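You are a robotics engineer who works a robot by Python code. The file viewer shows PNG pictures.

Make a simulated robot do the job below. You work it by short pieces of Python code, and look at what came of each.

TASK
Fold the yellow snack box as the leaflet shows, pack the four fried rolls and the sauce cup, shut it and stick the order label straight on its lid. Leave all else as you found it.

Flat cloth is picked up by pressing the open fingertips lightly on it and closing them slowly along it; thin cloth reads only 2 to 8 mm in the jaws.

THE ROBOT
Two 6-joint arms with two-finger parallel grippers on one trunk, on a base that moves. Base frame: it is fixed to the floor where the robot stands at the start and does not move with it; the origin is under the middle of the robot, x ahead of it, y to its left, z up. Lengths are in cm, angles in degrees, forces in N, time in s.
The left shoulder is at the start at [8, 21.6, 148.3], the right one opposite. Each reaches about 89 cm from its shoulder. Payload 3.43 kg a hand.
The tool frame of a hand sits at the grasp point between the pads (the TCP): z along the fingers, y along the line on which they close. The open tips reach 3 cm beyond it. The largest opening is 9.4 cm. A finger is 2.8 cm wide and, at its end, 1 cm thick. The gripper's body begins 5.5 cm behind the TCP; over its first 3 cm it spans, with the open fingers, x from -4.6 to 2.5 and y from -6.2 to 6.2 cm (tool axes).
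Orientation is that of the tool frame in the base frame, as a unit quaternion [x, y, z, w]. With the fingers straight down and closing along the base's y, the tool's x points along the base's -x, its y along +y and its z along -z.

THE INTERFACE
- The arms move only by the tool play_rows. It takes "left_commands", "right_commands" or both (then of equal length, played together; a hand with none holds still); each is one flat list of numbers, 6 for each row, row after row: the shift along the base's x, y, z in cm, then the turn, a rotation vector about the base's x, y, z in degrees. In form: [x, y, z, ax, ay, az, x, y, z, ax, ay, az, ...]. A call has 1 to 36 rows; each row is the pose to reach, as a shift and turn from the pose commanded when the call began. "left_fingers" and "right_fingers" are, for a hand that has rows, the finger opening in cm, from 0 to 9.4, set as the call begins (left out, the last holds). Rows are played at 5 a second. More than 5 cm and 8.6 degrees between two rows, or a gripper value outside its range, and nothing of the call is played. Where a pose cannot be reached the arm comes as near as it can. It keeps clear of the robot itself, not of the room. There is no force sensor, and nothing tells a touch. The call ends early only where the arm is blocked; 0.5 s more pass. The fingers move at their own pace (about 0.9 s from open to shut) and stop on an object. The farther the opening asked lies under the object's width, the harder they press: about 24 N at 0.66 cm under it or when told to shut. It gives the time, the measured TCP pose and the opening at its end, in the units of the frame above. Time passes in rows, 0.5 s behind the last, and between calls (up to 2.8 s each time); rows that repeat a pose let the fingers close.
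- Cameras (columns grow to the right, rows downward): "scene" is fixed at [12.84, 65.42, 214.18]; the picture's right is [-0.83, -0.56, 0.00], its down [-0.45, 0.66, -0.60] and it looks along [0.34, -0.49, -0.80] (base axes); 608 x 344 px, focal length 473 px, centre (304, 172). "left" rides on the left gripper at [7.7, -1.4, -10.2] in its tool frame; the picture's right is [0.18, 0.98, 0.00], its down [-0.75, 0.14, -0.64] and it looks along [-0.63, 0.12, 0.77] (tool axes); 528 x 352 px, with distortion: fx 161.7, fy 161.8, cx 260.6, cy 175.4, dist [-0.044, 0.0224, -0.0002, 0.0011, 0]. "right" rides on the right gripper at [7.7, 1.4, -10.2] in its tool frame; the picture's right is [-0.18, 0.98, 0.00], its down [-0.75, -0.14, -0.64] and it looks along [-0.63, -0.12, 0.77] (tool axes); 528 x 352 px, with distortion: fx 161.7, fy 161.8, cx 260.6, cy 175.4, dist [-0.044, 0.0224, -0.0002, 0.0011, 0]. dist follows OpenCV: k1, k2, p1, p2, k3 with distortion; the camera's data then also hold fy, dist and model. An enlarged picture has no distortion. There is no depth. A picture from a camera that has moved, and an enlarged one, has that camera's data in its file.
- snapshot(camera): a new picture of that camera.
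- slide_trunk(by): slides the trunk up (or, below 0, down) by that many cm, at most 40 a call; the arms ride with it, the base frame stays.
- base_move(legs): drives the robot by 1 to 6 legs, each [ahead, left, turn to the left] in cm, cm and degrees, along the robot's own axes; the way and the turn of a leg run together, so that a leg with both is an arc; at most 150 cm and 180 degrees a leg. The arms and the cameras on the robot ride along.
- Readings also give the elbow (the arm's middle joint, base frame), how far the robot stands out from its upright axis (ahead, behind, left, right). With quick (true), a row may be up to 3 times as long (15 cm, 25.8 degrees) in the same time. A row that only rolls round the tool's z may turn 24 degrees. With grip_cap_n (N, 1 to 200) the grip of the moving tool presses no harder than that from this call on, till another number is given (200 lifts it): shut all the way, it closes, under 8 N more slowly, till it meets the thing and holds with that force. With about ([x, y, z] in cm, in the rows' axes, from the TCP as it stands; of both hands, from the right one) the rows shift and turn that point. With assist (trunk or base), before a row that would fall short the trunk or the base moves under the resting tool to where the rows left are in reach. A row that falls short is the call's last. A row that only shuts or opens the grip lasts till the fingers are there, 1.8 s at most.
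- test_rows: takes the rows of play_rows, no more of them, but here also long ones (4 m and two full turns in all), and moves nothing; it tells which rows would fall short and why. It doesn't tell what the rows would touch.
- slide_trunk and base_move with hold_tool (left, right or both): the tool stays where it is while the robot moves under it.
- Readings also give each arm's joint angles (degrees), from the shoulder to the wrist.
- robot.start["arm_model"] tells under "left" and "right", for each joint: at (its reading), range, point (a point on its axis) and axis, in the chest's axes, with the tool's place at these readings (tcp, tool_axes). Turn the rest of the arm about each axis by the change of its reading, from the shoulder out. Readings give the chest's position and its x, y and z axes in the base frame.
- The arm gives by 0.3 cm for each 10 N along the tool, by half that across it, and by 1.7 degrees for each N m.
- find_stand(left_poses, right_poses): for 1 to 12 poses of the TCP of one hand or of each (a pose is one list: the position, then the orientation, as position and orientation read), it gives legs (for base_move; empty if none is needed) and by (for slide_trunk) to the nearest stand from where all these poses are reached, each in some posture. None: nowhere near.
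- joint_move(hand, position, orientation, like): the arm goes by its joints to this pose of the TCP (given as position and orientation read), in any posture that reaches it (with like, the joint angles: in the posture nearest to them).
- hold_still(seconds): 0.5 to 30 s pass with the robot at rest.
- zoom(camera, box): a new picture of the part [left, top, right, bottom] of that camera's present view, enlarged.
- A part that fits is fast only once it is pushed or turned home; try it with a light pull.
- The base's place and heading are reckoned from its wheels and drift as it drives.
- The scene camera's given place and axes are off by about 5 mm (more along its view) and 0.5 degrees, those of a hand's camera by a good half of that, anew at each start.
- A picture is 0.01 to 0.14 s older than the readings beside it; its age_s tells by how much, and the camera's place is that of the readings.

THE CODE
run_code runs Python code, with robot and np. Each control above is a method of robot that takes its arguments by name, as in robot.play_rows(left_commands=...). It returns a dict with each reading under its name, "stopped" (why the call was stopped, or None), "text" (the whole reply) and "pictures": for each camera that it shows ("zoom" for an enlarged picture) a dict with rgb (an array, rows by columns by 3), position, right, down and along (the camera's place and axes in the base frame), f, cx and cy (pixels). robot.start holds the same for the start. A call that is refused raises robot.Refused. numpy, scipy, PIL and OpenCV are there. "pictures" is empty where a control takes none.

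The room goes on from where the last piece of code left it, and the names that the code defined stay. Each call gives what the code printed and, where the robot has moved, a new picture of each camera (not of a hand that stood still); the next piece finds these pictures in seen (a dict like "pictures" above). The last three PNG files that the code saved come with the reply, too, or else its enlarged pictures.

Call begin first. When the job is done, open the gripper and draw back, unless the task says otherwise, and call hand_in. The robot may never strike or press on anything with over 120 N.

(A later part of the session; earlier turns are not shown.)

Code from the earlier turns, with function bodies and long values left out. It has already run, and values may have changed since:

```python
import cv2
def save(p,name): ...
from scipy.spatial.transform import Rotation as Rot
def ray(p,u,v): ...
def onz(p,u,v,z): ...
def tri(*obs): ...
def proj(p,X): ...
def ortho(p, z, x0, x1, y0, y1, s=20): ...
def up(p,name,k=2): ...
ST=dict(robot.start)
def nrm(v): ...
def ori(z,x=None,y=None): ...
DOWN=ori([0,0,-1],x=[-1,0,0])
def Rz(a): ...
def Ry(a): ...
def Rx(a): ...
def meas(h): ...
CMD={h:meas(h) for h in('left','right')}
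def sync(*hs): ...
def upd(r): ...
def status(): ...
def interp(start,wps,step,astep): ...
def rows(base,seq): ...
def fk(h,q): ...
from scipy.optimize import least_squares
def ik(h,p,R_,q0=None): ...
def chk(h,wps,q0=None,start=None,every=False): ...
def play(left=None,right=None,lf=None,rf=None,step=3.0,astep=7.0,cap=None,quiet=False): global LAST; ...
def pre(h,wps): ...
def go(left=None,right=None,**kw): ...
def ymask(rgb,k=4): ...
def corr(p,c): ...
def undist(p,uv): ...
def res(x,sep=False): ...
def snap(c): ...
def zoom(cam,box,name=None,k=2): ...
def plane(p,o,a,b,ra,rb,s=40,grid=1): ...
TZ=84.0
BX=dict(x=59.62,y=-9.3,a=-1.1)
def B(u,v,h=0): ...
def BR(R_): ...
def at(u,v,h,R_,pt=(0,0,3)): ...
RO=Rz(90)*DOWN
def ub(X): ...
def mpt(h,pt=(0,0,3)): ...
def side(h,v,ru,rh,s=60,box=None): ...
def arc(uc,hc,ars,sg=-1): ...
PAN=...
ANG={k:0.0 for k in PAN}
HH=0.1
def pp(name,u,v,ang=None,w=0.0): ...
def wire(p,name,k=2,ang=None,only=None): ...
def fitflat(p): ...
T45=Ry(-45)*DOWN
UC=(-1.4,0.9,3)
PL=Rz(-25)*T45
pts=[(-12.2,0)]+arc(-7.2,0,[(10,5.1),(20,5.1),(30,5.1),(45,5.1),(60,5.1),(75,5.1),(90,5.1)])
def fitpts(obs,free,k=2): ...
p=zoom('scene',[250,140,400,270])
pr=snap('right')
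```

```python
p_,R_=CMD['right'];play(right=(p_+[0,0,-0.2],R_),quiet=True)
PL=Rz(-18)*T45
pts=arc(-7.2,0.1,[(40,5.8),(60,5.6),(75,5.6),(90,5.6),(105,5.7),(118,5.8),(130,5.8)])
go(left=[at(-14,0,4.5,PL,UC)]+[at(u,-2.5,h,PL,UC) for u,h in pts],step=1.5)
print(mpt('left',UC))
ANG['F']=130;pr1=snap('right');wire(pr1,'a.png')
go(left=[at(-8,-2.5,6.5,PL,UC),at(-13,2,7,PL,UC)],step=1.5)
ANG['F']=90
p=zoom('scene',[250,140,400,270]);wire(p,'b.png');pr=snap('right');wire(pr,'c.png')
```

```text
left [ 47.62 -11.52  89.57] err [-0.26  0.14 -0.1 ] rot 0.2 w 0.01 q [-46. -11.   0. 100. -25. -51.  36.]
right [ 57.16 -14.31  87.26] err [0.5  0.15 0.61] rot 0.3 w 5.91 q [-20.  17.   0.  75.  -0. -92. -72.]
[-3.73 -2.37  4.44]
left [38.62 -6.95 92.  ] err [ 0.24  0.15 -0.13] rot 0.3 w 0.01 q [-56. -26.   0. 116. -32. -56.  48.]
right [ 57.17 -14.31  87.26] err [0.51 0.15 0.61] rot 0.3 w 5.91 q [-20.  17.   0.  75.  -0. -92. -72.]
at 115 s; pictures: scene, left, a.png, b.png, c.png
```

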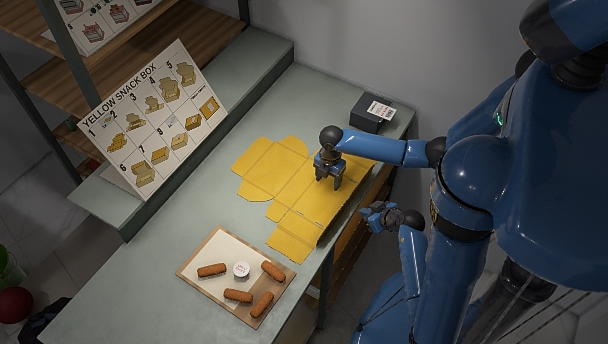

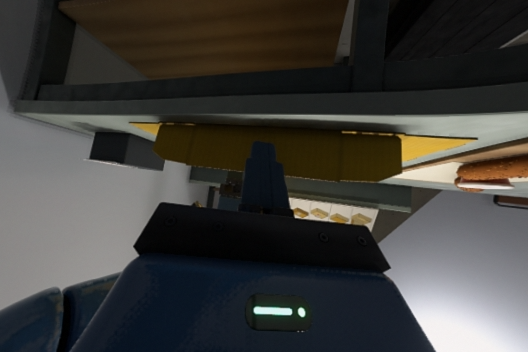

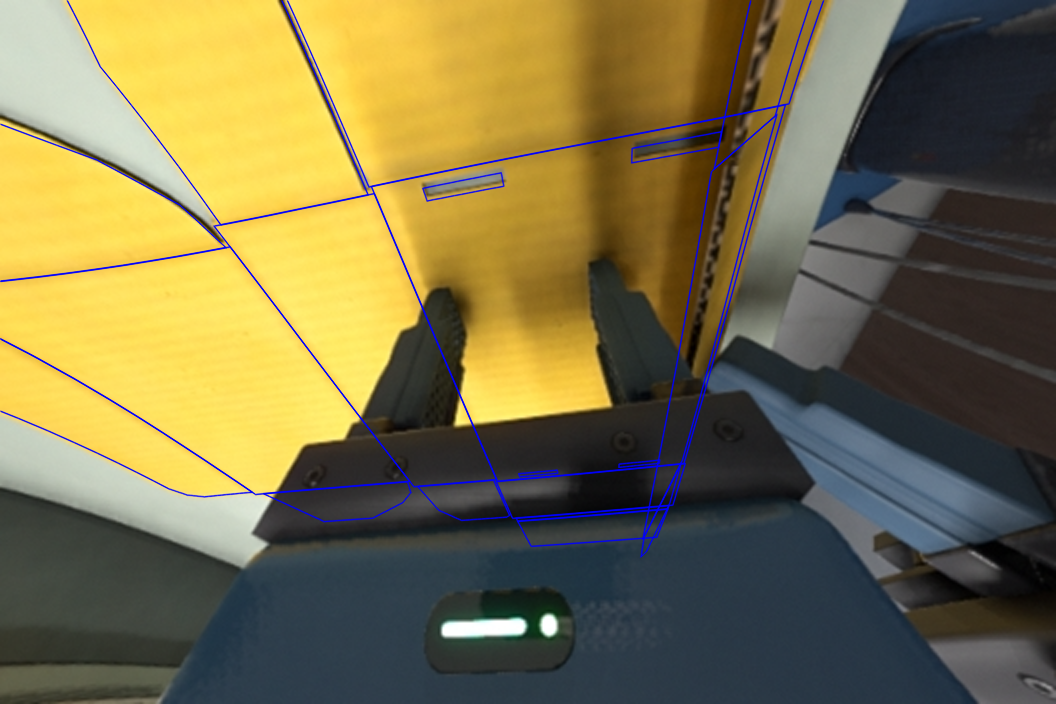

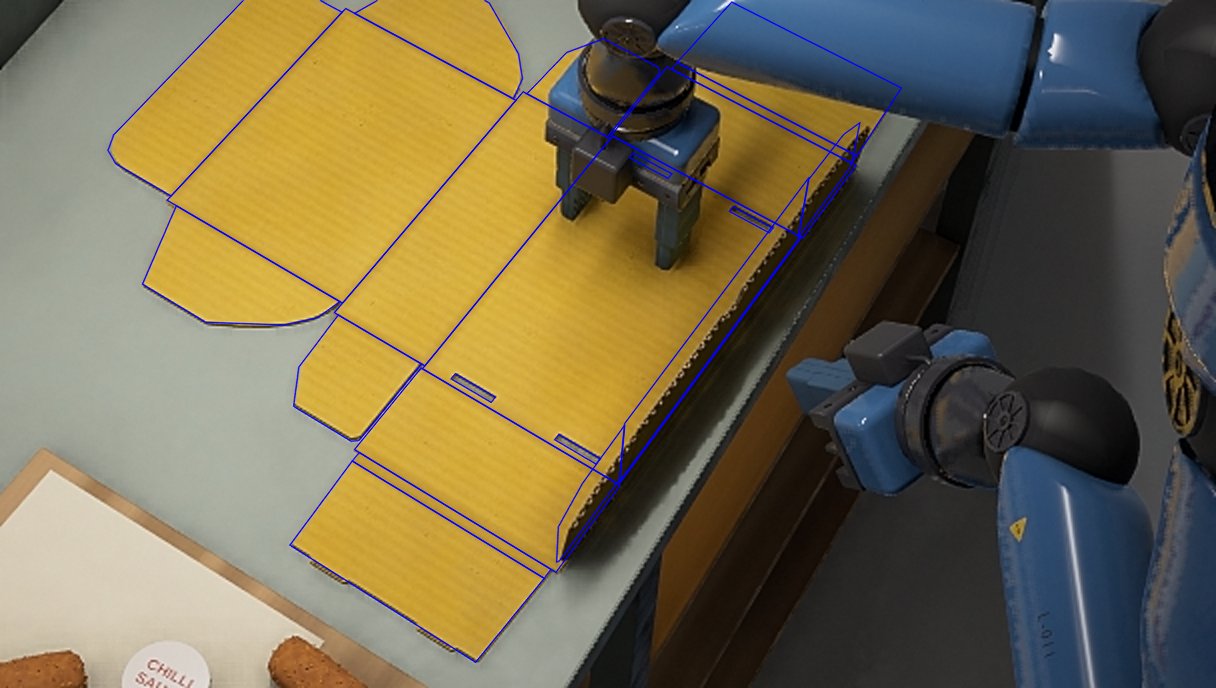

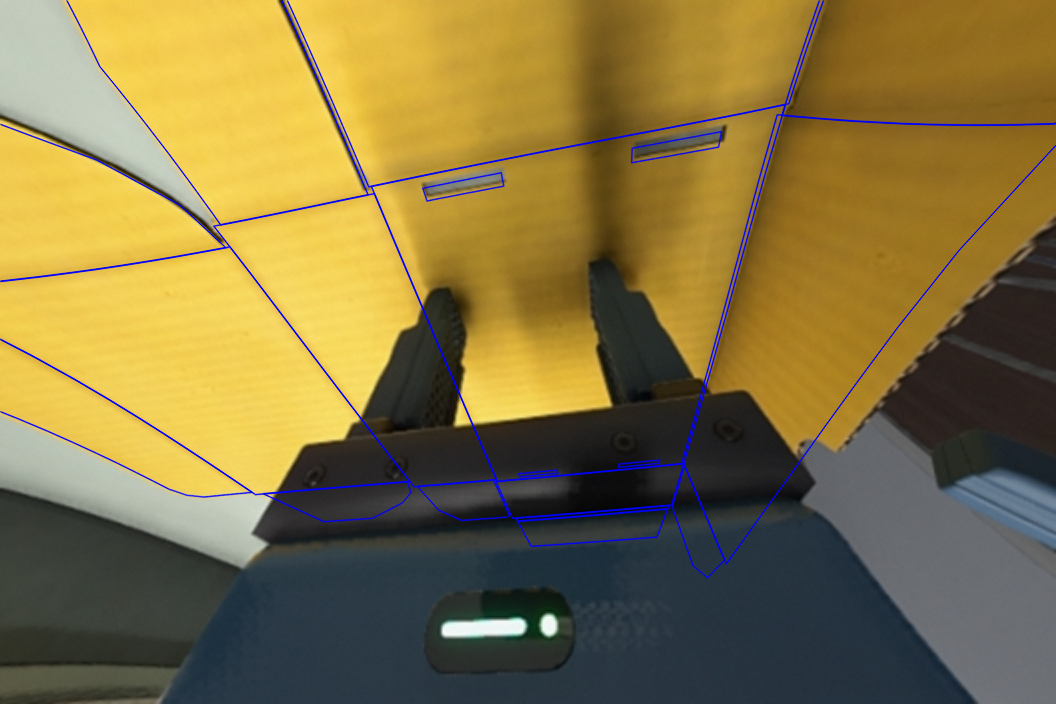

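```python
pts=arc(-7.2,0.1,[(80,5.6),(105,5.7),(118,5.8),(130,5.9),(139,5.9)])
go(left=[at(u,-2.5,h,PL,UC) for u,h in pts],step=1.5)
print(mpt('left',UC))
ANG['F']=135;pr1=snap('right');wire(pr1,'a.png')
go(left=[at(-8,-2.5,6.5,PL,UC),at(-13,2,7,PL,UC)],step=1.5)
ANG['F']=90
p=zoom('scene',[250,140,400,270]);wire(p,'b.png');pr=snap('right');wire(pr,'c.png')
```

```text
left [ 48.22 -11.47  89.35] err [-0.38  0.2   0.25] rot 0.3 w 0.01 q [-44. -10.   0.  99. -24. -50.  35.]
right [ 57.13 -14.3   87.27] err [0.47 0.16 0.62] rot 0.4 w 5.87 q [-20.  17.   0.  75.  -0. -91. -72.]
[-3.13 -2.32  4.22]
left [38.53 -6.9  91.91] err [ 0.15  0.2  -0.22] rot 0.2 w 0.01 q [-56. -26.   0. 116. -32. -56.  48.]
right [ 57.14 -14.3   87.26] err [0.48 0.16 0.61] rot 0.3 w 5.9 q [-20.  17.   0.  75.  -0. -92. -72.]
at 120 s; pictures: scene, a.png, b.png, c.png
```

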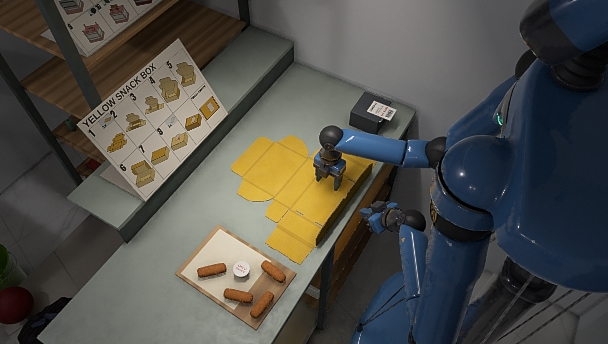

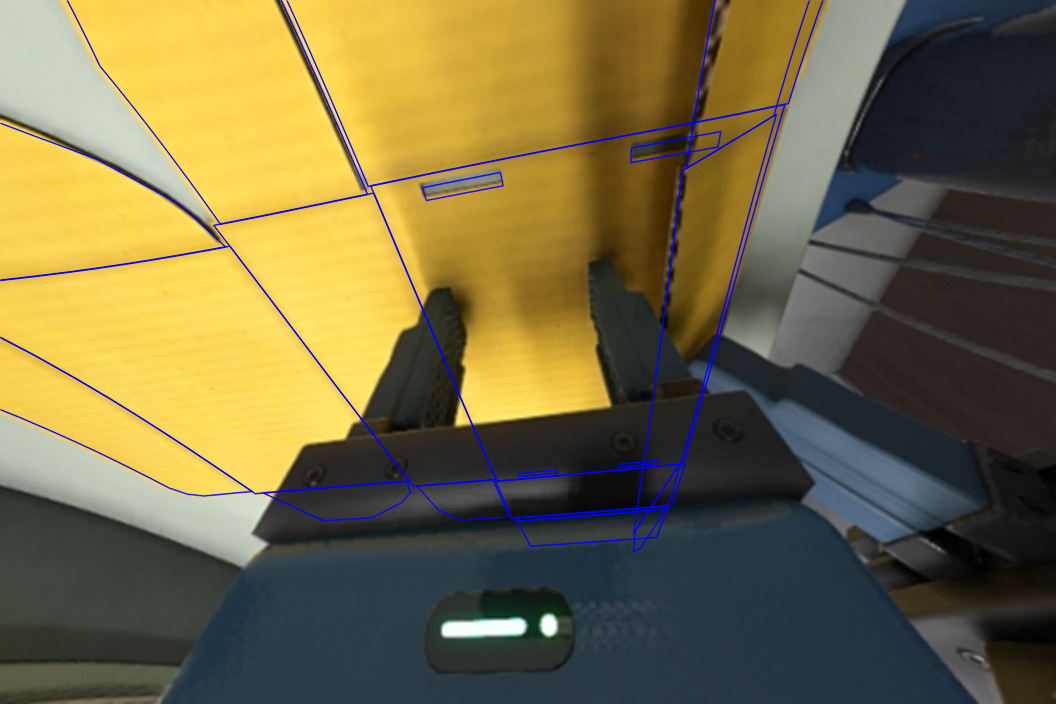

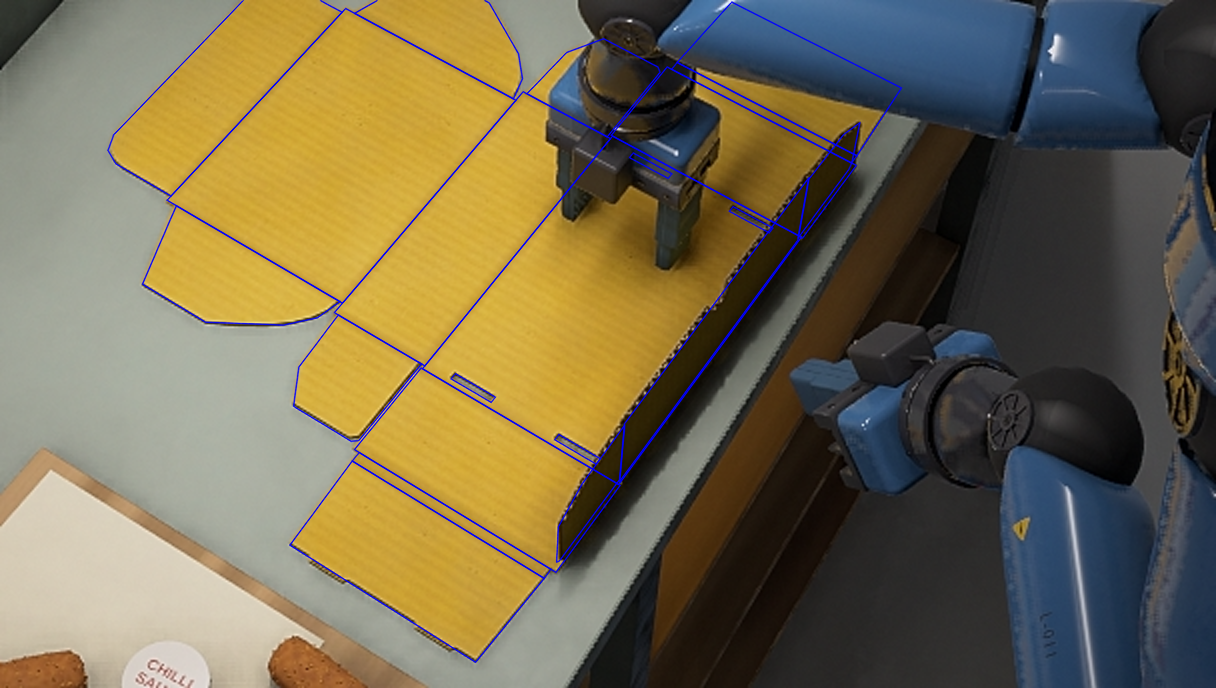

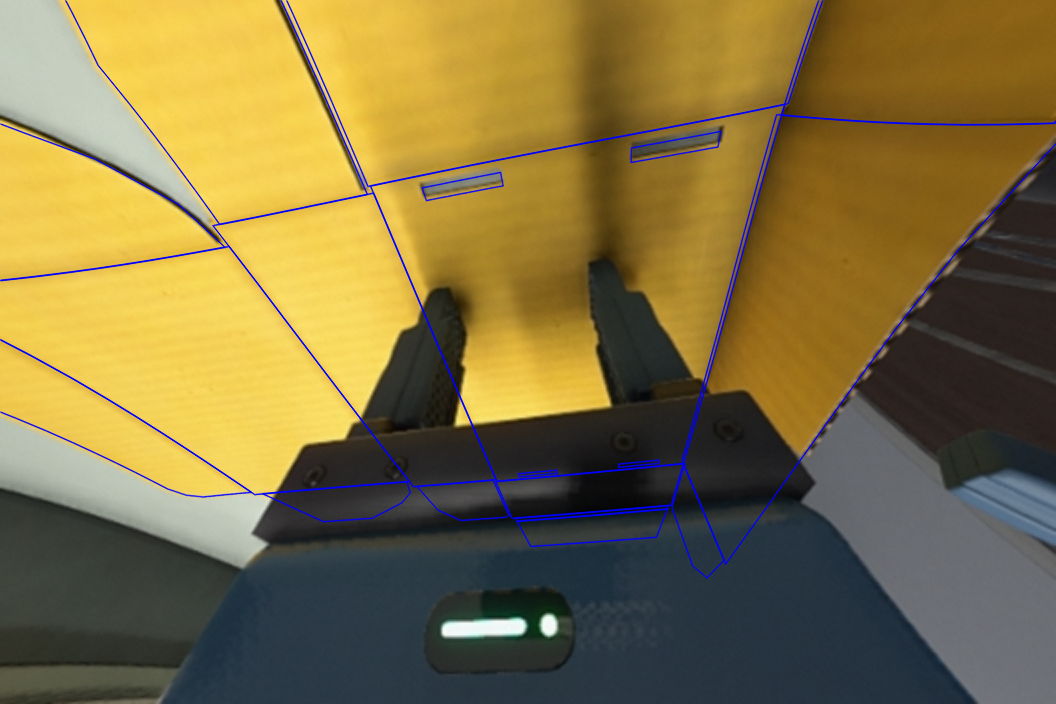

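```python
from matplotlib.path import Path as MPath
```

```text
Traceback (most recent call last):
  File "code31", line 2, in <module>
    from matplotlib.path import Path as MPath
ModuleNotFoundError: No module named 'matplotlib'
at 120 s; pictures: none, as the robot has not moved
```

```python
def _samples(poly,d=0.4):
    P=np.array(poly,np.float32);lo=P.min(0);hi=P.max(0)
    G=[(a,b) for a in np.arange(lo[0],hi[0],d) for b in np.arange(lo[1],hi[1],d) if cv2.pointPolygonTest(P,(float(a),float(b)),False)>=0]
    E=np.concatenate([np.linspace(P[i],P[(i+1)%len(P)],int(np.linalg.norm(P[i]-P[(i+1)%len(P)])/0.25)+2) for i in range(len(P))])
    return np.r_[np.array(G).reshape(-1,2),E]
SMP={n:_samples(PAN[n][3]) for n in PAN}
def ppts(name,ang):
    X=np.c_[SMP[name],np.full(len(SMP[name]),HH)]
    while name!='base':
        par,pt,ax,_=PAN[name];o=np.array([pt[0],pt[1],HH])
        X=o+Rot.from_rotvec(np.radians(ang[name])*np.array([ax[0],ax[1],0.])).apply(X-o);name=par
    return np.array([BX['x'],BX['y'],TZ])+Rz(BX['a']).apply(X)
def hboxes(h,w):
    c=-1.4 if h=='left' else 1.4;b={}
    for s,n in((1,'+'),(-1,'-')):
        y=lambda a,b_:tuple(sorted((s*(w/2+a),s*(w/2+b_))))
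        b['tip'+n]=((-1.4,1.4),y(0,0.95),(0,3));b['fin'+n]=((-1.5,1.5),y(0,1.45),(-4.3,0));b['car'+n]=((-2,2),y(0,1.6),(-5.5,-4.3))
    b['body']=((-2.7,2.6),(-5.4,5.4),(-11,-5.5));b['motor']=((-4.7,-2.5),(-2.2,2.2),(-11,-5.5))
    b['wrist']=((-3.8,3.8),(-3.8,3.8),(-25,-11));b['cam']=((6.3,10.3),(c-1.9,c+1.9),(-13,-9.2));b['brk']=((3,7.5),(-1.8,1.8),(-14,-10.8))
    return b
def clear(h,pose,w=0,ang=None,lim=1.0,skip=('base',)):
    a=dict(ANG);a.update(ang or {});p,R_=pose;out=[]
    Xs={n:R_.inv().apply(ppts(n,a)-p) for n in PAN if n not in skip}
    for bn,bx in hboxes(h,w).items():
        lo=np.array([r[0] for r in bx]);hi=np.array([r[1] for r in bx])
        for n,X in Xs.items():
            q=np.maximum(lo-X,X-hi);d=(np.linalg.norm(np.maximum(q,0),axis=1)+np.minimum(q.max(1),0)).min()-0.1
            if d<lim: out.append('%s/%s %.1f'%(bn,n,d))
        C=np.array([[x,y,z] for x in bx[0] for y in bx[1] for z in bx[2]]);W=R_.apply(C)+p
        if W[:,2].min()-TZ<lim: out.append('%s/table %.1f'%(bn,W[:,2].min()-TZ))
    return out
def trunk(z,hold=None):
    kw={'hold_tool':hold} if hold else {}
    r=robot.slide_trunk(by=float(z-ST['chest position'][2]),**kw);upd(r)
    if r['stopped']: print(r['text'])
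    if hold is None: sync()
    elif hold!='both': sync('left' if hold=='right' else 'right')
    print('chest',ST['chest position'])
BX.update(x=54.6,y=-9.38,a=-0.2)
PS=Rz(30)*Rx(-65)*RO   # left hand from the left side, camera up
print(PS.apply([0,0,1]),PS.apply([1,0,0]))
go(right=[at(2.3,-5,9.5,RO),at(-7.1,-4,9.5,RO)],left=[at(-12,12,14,PL),at(-4,24,20,Ry(-35)*DOWN)],quiet=True)
go(right=at(-7.1,-4,4,RO),rf=3)
trunk(136.5,'right')
w=[at(4,24,18,Rz(45)*Ry(-10)*DOWN*Rz(0)),at(12,20,14,Rz(30)*Rx(-35)*RO),at(15,21,4,PS)]
chk('left',w,every=True)
print(clear('left',at(19,10,1.5,PS)))
```

```text
[ 0.45 -0.78 -0.42] [ 0.21 -0.37  0.91]
left [ 49.09  14.76 106.26] err [ 0.13  0.12 -0.2 ] rot 0.4 w 0.01 q [  4. -14.   0. 138.   2. -89.  -3.]
right [ 47.54 -13.4   90.91] err [ 0.05 -0.04 -0.09] rot 0.1 w 2.99 q [ -26.    3.    0.  100.   -0. -102.  -64.]
chest [6.13, -8.04, 137.78]
[ 51.37  14.7  100.88] [  -0.   -5.    0.  135.   -4. -101.   10.] 0.0
[ 53.69  14.55 102.24] [  -2.    4.    0.  129.   -7. -112.   21.] 0.0
[ 56.    14.39 103.6 ] [  -3.   10.    0.  123.   -9. -115.   31.] 1.66
[ 58.31  14.24 104.95] [  -3.   15.    0.  117.   -9. -115.   42.] 4.13
[ 59.56  13.88 104.2 ] [   0.   17.    0.  113.   -0. -115.   56.] 4.12
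[ 60.81  13.52 103.46] [   3.   20.    0.  108.    9. -115.   71.] 3.48
[ 62.06  13.15 102.71] [   6.   22.    0.  104.   17. -115.   85.] 2.22
[ 63.31  12.79 101.96] [   8.   24.    0.  100.   23. -115.   98.] 0.43
[ 64.56  12.43 101.21] [  10.   23.    0.   98.   29. -110.  110.] 0.0
[ 65.81  12.07 100.46] [  11.   22.    0.   96.   34. -103.  121.] 0.0
[67.07 13.   94.86] [ 16.  19.   0.  84.  48. -88. 108.] 0.0
[68.32 13.93 89.27] [ 20.  22.   0.  61.  66. -78.  88.] 0.0
left end q [ 20.  22.   0.  61.  66. -78.  88.] worst 4.13 elbow [ 29.94  19.32 105.48] wrist [59.09 30.05 97.93]
['tip+/lid 0.3', 'tip+/eL 0.0', 'tip+/table 0.2', 'tip-/lid 0.8', 'tip-/eL 0.0', 'tip-/table 0.2', 'motor/kL 0.7', 'motor/table 0.8']
at 125 s; pictures: scene, right, left
```

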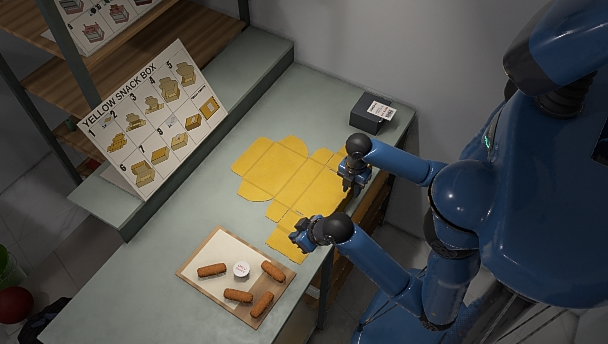

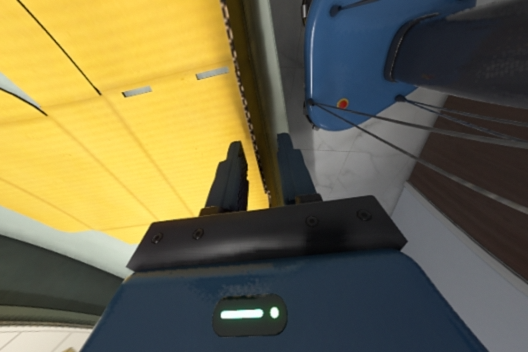

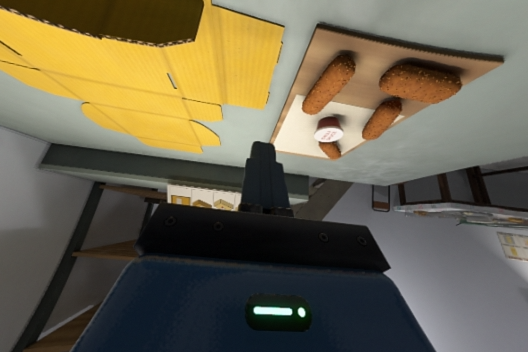

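```python
Za=nrm([0.5,-0.45,-0.74])
A1=ori(Za,x=[-0.6,-0.8,0]);A2=ori([0.5,-0.65,-0.57],x=[0,-1,1])
w=[at(4,24,16,A1),at(12,22,11,A2),at(16,21,5,PS)]
chk('left',w,every=True)
go(left=w,quiet=True)
go(right=at(-7.1,-4,3,RO),quiet=True);go(rf=0)
def rotabout(pose,o,R_): return (o+R_.apply(pose[0]-o),R_*pose[1])
G0=CMD['right'];axv=B(0,1)-B(0,0);axu=B(1,0)-B(0,0)
go(right=[rotabout(G0,B(-7.1,0,0),Rot.from_rotvec(-np.radians(a)*axv)) for a in(5,10,15,20,25)])
p=zoom('scene',[210,110,390,270],'a.png')
```

```text
[ 50.69  15.08 100.06] [  8.  -9.   0. 135.   9. -94.   6.] 0.0
[ 52.31  15.3  100.6 ] [ 11.  -4.   0. 132.  16. -98.  15.] 0.0
[ 53.94  15.52 101.14] [  15.   -1.    0.  128.   24. -101.   26.] 0.0
[ 55.56  15.74 101.68] [  17.    2.    0.  124.   30. -101.   36.] 0.0
[ 57.19  15.96 102.22] [  20.    5.    0.  120.   37. -100.   47.] 0.0
[ 59.19  15.6  100.84] [ 20.   7.   0. 114.  40. -97.  58.] 0.0
[61.19 15.25 99.47] [ 20.   9.   0. 107.  44. -94.  68.] 0.0
[63.18 14.89 98.09] [ 20.  11.   0. 100.  48. -90.  78.] 0.0
[65.18 14.54 96.71] [ 20.  13.   0.  93.  52. -85.  88.] 0.0
[67.25 14.23 93.49] [ 20.  17.   0.  79.  58. -82.  89.] 0.0
[69.32 13.92 90.27] [ 20.  23.   0.  61.  66. -78.  89.] 0.0
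left end q [ 20.  23.   0.  61.  66. -78.  89.] worst 0.0 elbow [ 30.73  19.48 105.91] wrist [60.09 30.05 98.93]
left [69.53 13.81 90.39] err [ 0.21 -0.11  0.12] rot 0.5 w 0.01 q [ 20.  23.   0.  60.  66. -79.  88.]
right [ 47.57 -13.55  90.06] err [ 0.08 -0.19  0.06] rot 0.2 w 0.71 q [ -26.    4.    0.  108.   -0. -112.  -64.]
left [69.49 13.79 90.44] err [ 0.17 -0.13  0.17] rot 0.5 w 0.01 q [ 20.  23.   0.  60.  66. -79.  88.]
right [ 45.05 -13.36  89.6 ] err [ 0.1  -0.01  0.16] rot 0.3 w 0.71 q [-36. -11.   0. 120. -14. -88. -56.]
at 133 s; pictures: scene, right, left, a.png
```

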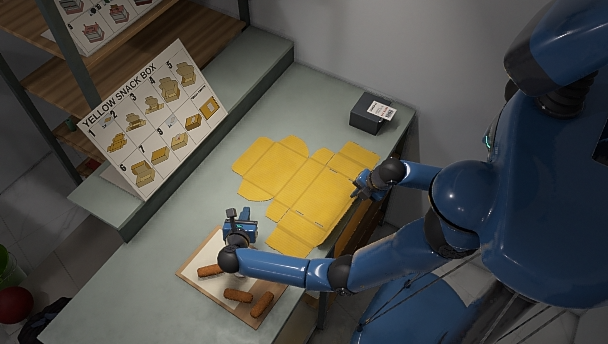

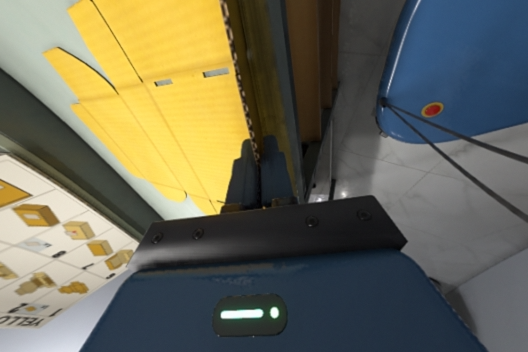

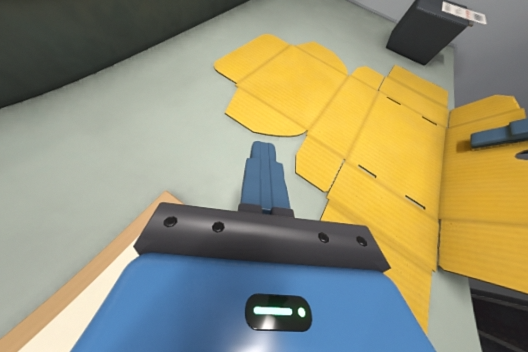

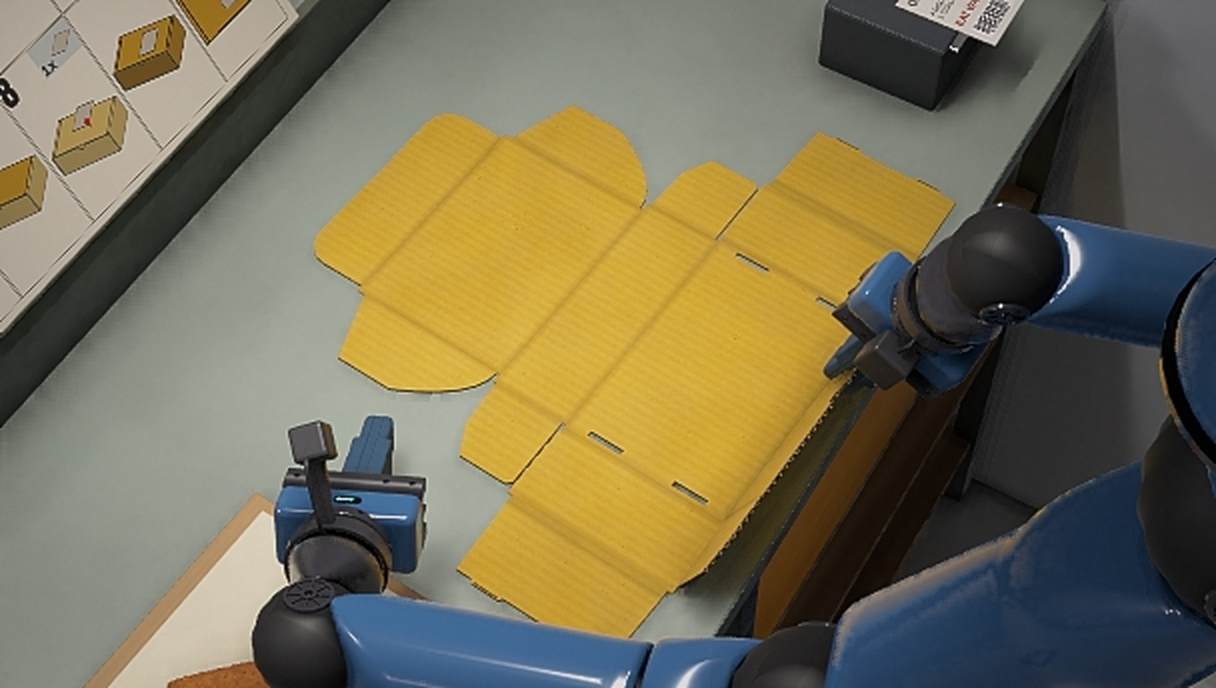

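```python
pl=zoom('left',[200,20,470,200],'a.png');ps=p
ANG['F']=65;wire(pl,'b.png');wire(ps,'c.png')
```

```text
at 133 s; pictures: a.png, b.png, c.png
```

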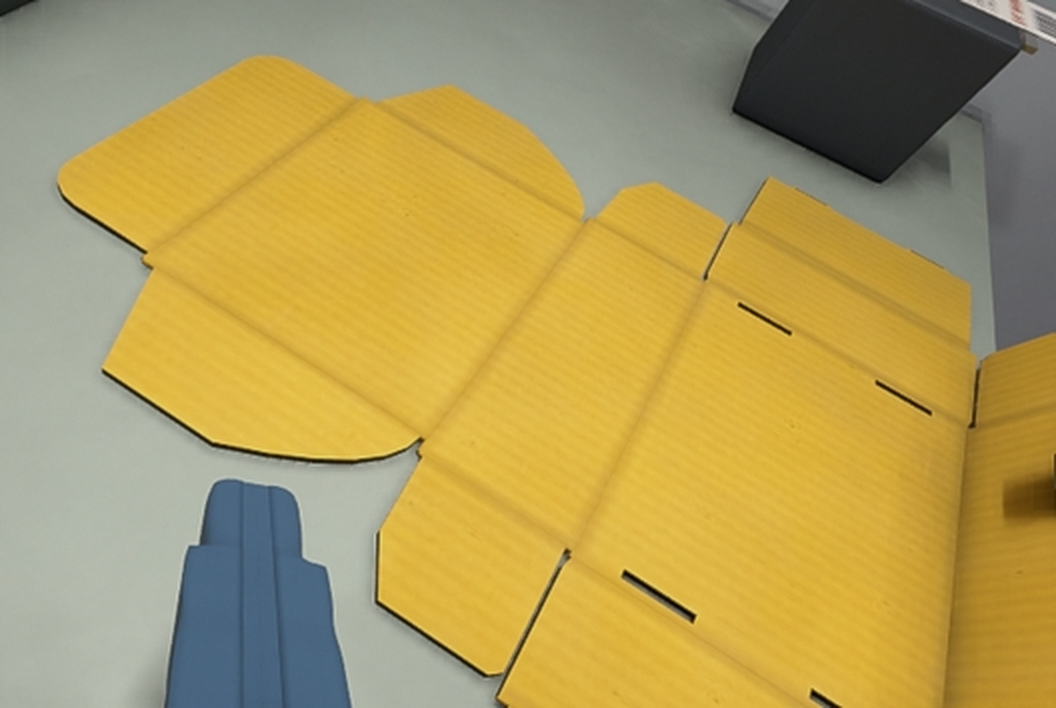

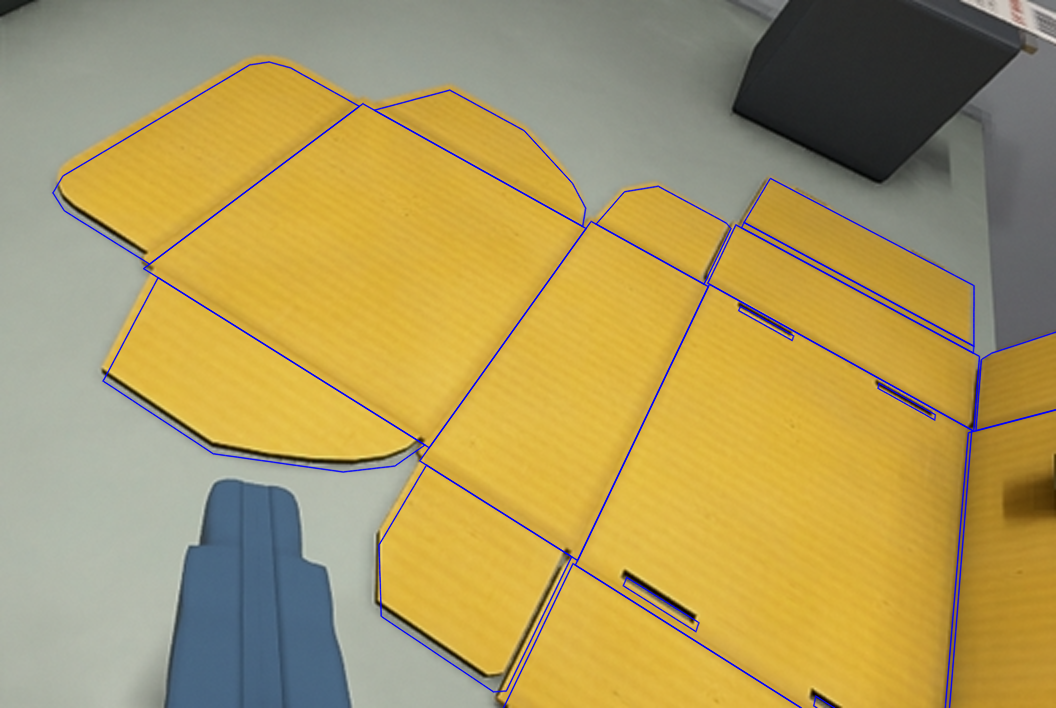

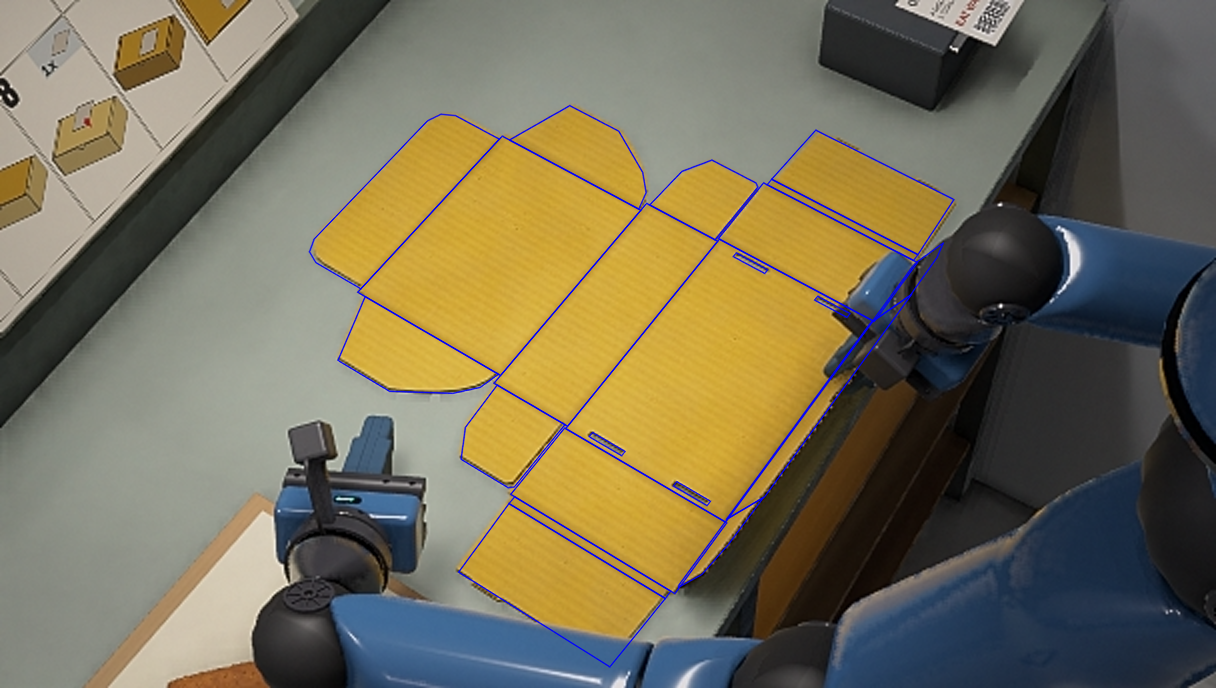

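```python
G1=rotabout(G0,B(-7.1,0,0),Rot.from_rotvec(-np.radians(8)*axv))
def rolled(a,dz): 
    p_,R_=rotabout(G1,B(-7.1,-4,0),Rot.from_rotvec(np.radians(a)*axu));return (p_+[0,0,dz],R_)
go(right=[G1,rolled(6,2),rolled(12,4),rolled(18,6)],step=1.5)
ps=zoom('scene',[210,110,390,270],'a.png');pl=snap('left');up(pl,'b.png')
```

```text
left [69.54 13.8  90.39] err [ 0.22 -0.12  0.12] rot 0.5 w 0.01 q [ 20.  23.   0.  60.  66. -79.  88.]
right [ 46.66 -15.26  95.69] err [ 0.02 -0.07  0.04] rot 0.3 w 0.71 q [ -16.   -3.    0.  125.   16. -108.  -67.]
at 135 s; pictures: scene, right, a.png, b.png
```

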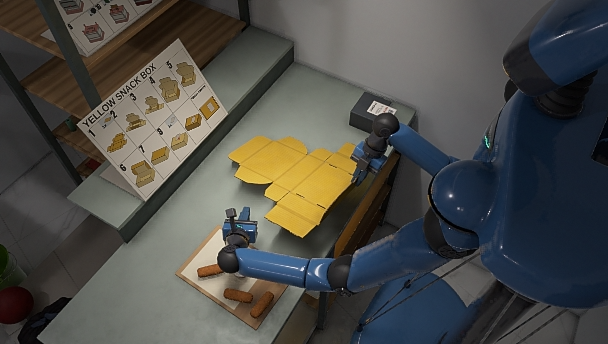

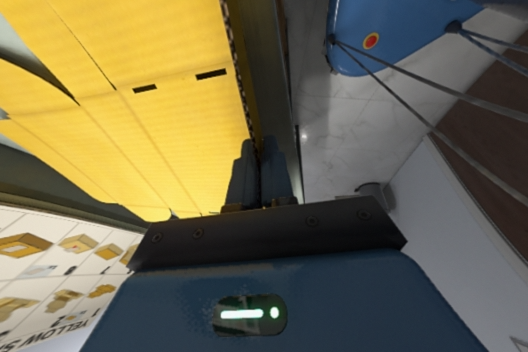

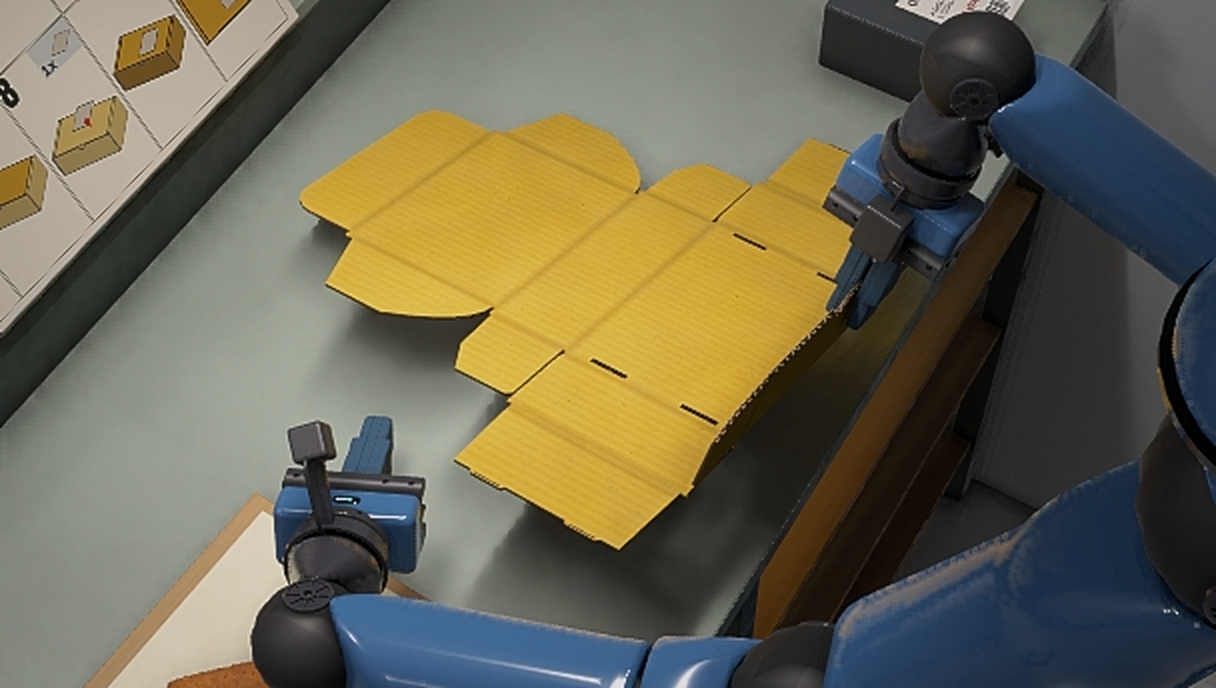

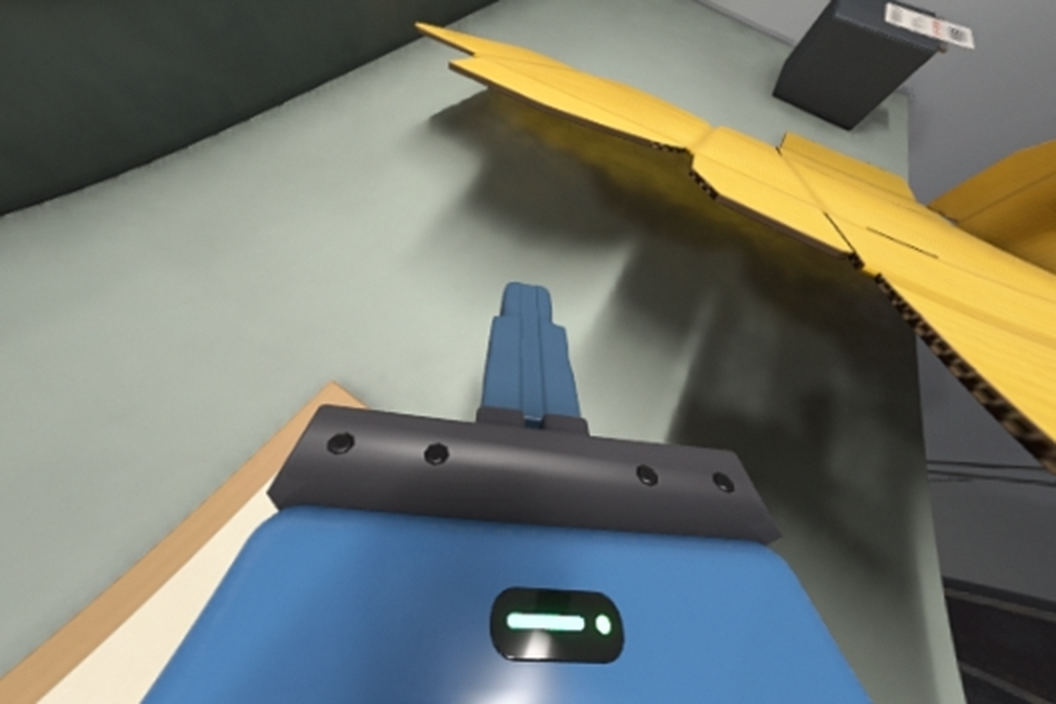

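```python
G1=rotabout(G0,B(-7.1,0,0),Rot.from_rotvec(-np.radians(20)*axv))
go(right=rolled(19,5),left=at(17,23,4,PS),step=1.5)
trunk(130,'both');status()
PS=Rz(12)*Rx(-65)*RO
w=[at(19,20,2.2,PS),at(20,10.3,1.8,PS)]
chk('left',w)
print(clear('left',w[-1],ang={'K':17}))
```

```text
left [70.38 15.84 89.42] err [ 0.05 -0.08  0.15] rot 0.5 w 0.01 q [ 22.  28.   0.  52.  67. -78.  84.]
right [ 45.51 -15.23  94.42] err [ 0.08 -0.05  0.09] rot 0.2 w 0.71 q [-19. -12.   0. 129.  10. -91. -65.]
chest [6.15, -8.15, 130.01]
left [70.39 15.83 89.46] err [ 0.06 -0.09  0.19] rot 0.5 w 0.01 q [ 22.  25.   0.  70.  65. -85.  98.]
right [ 45.55 -15.37  94.36] err [ 0.12 -0.19  0.03] rot 0.2 w 0.71 q [ -19.   -6.    0.  139.   11. -107.  -62.]
left end q [  9.  40.   0.  41.  66. -83.  83.] worst 0.0 elbow [ 39.86  17.2  104.48] wrist [70.28 21.7  95.73]
['tip+/lid 0.5', 'tip+/eL -0.5', 'tip+/table 0.5', 'fin+/eL -0.8', 'tip-/lid 0.8', 'tip-/eL -0.2', 'tip-/table 0.5', 'fin-/eL -0.8']
at 137 s; pictures: scene, right, left
```

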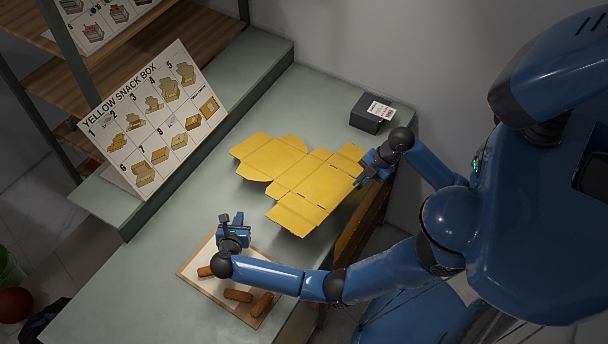

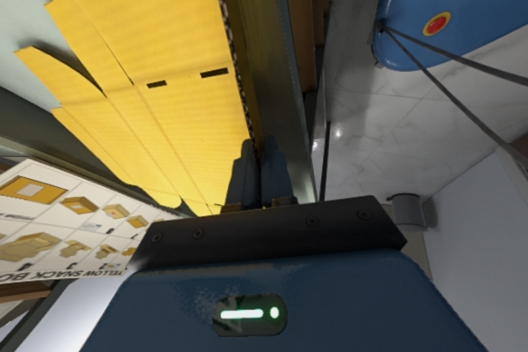

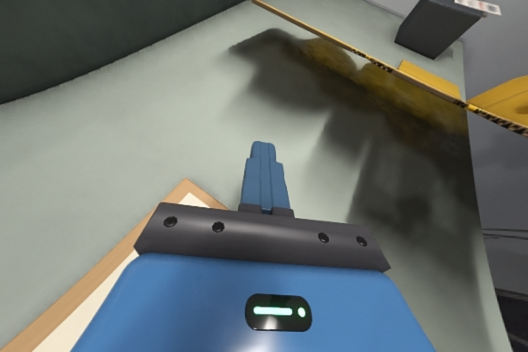

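```python
go(left=[at(19.3,16,2.4,PS),at(20,10.3,1.8,PS)],step=1.5)
up(snap('left'),'a.png')
go(right=[rolled(12,3.3),rolled(6,1.8),rolled(0,0.2)],step=1.5)
ANG.update(K=17,F=70)
ps=zoom('scene',[210,110,390,270]);wire(ps,'b.png')
```

```text
left [73.91  3.65 87.17] err [-0.17  0.14  0.1 ] rot 0.6 w 0.01 q [  9.  39.   0.  42.  66. -83.  84.]
right [ 45.57 -15.38  94.32] err [ 0.14 -0.2  -0.01] rot 0.2 w 0.71 q [ -19.   -6.    0.  139.   11. -107.  -62.]
left [73.94  3.68 87.2 ] err [-0.14  0.17  0.13] rot 0.6 w 0.01 q [  9.  39.   0.  42.  66. -83.  84.]
right [ 45.58 -13.37  89.76] err [ 0.15 -0.02 -0.08] rot 0.3 w 0.71 q [ -34.   -4.    0.  129.  -12. -108.  -61.]
at 142 s; pictures: scene, right, left, a.png, b.png
```

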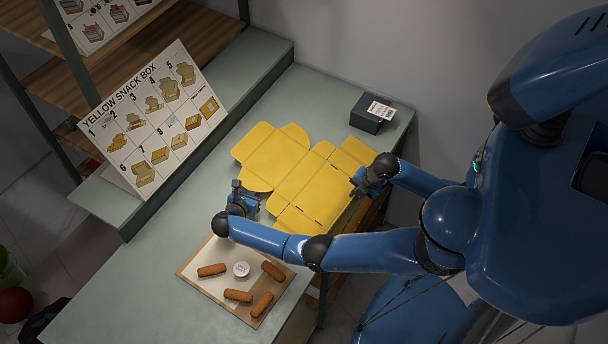

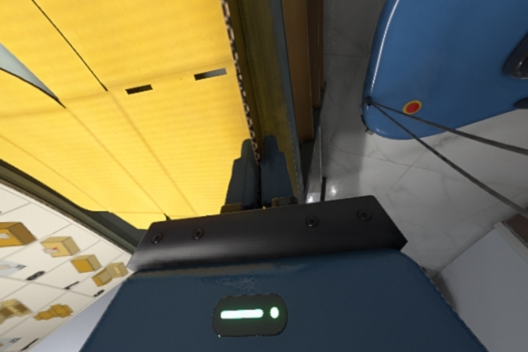

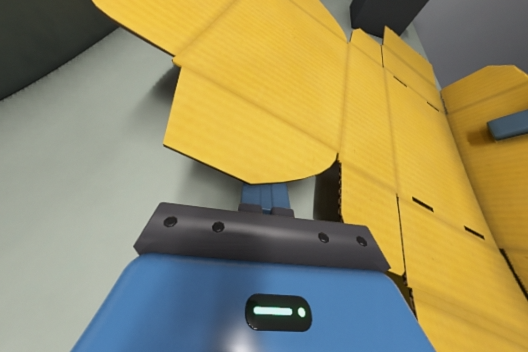

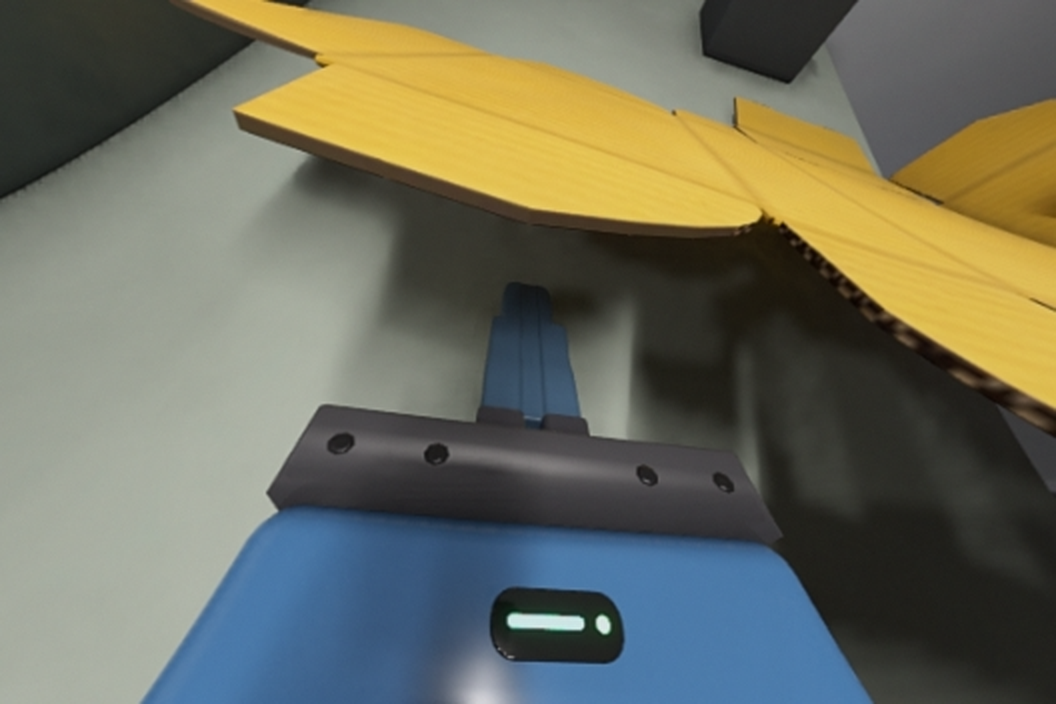

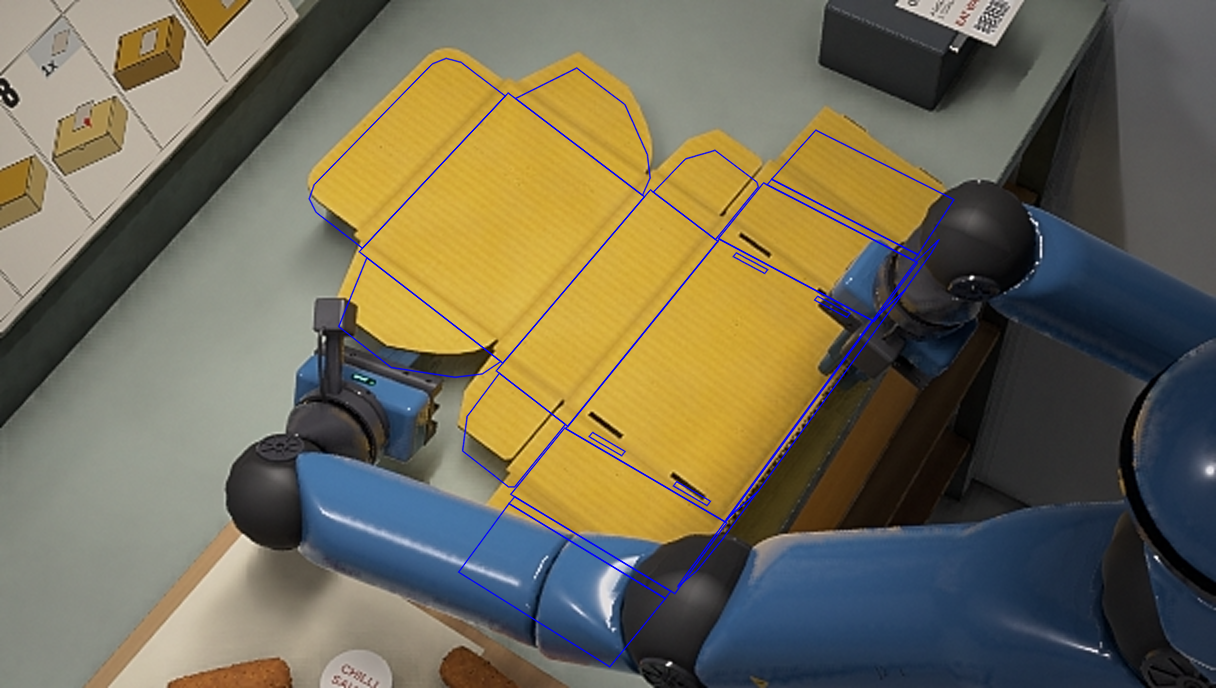

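```python
def along(h,d,R2=None):
    p_,R_=CMD[h];return (p_+R_.apply([0,0,d]),R2 or R_)
HT=Ry(-22)*DOWN;LC=(1.4,0,3)
p_,R_=along('right',-5)
w=[(p_,Ry(-10)*R_),at(-8,-3,10.5,Ry(-32)*Rz(45)*DOWN),at(-7,0,10,Ry(-30)*DOWN),at(-4,0,8,Ry(-28)*DOWN),at(-4.6,0,3,HT,LC)]
print(pre('right',w))
go(rf=3,quiet=True)
go(right=w[:3],quiet=True)
go(rf=9.4,quiet=True)
ANG['F']=90
print([clear('right',x,9.4) for x in w[3:]],clear('right',at(-3.6,0,0.2,HT,LC),9.4))
ps=zoom('scene',[210,110,390,270]);wire(ps,'b.png')
```

```text
[]
[[], ['fin+/F 0.7', 'fin-/F 0.7']] ['tip+/table 0.2', 'fin+/F 0.6', 'car+/F 0.1', 'tip-/table 0.2', 'fin-/F 0.6', 'car-/F 0.1', 'body/F 0.9']
at 149 s; pictures: scene, right, b.png
```

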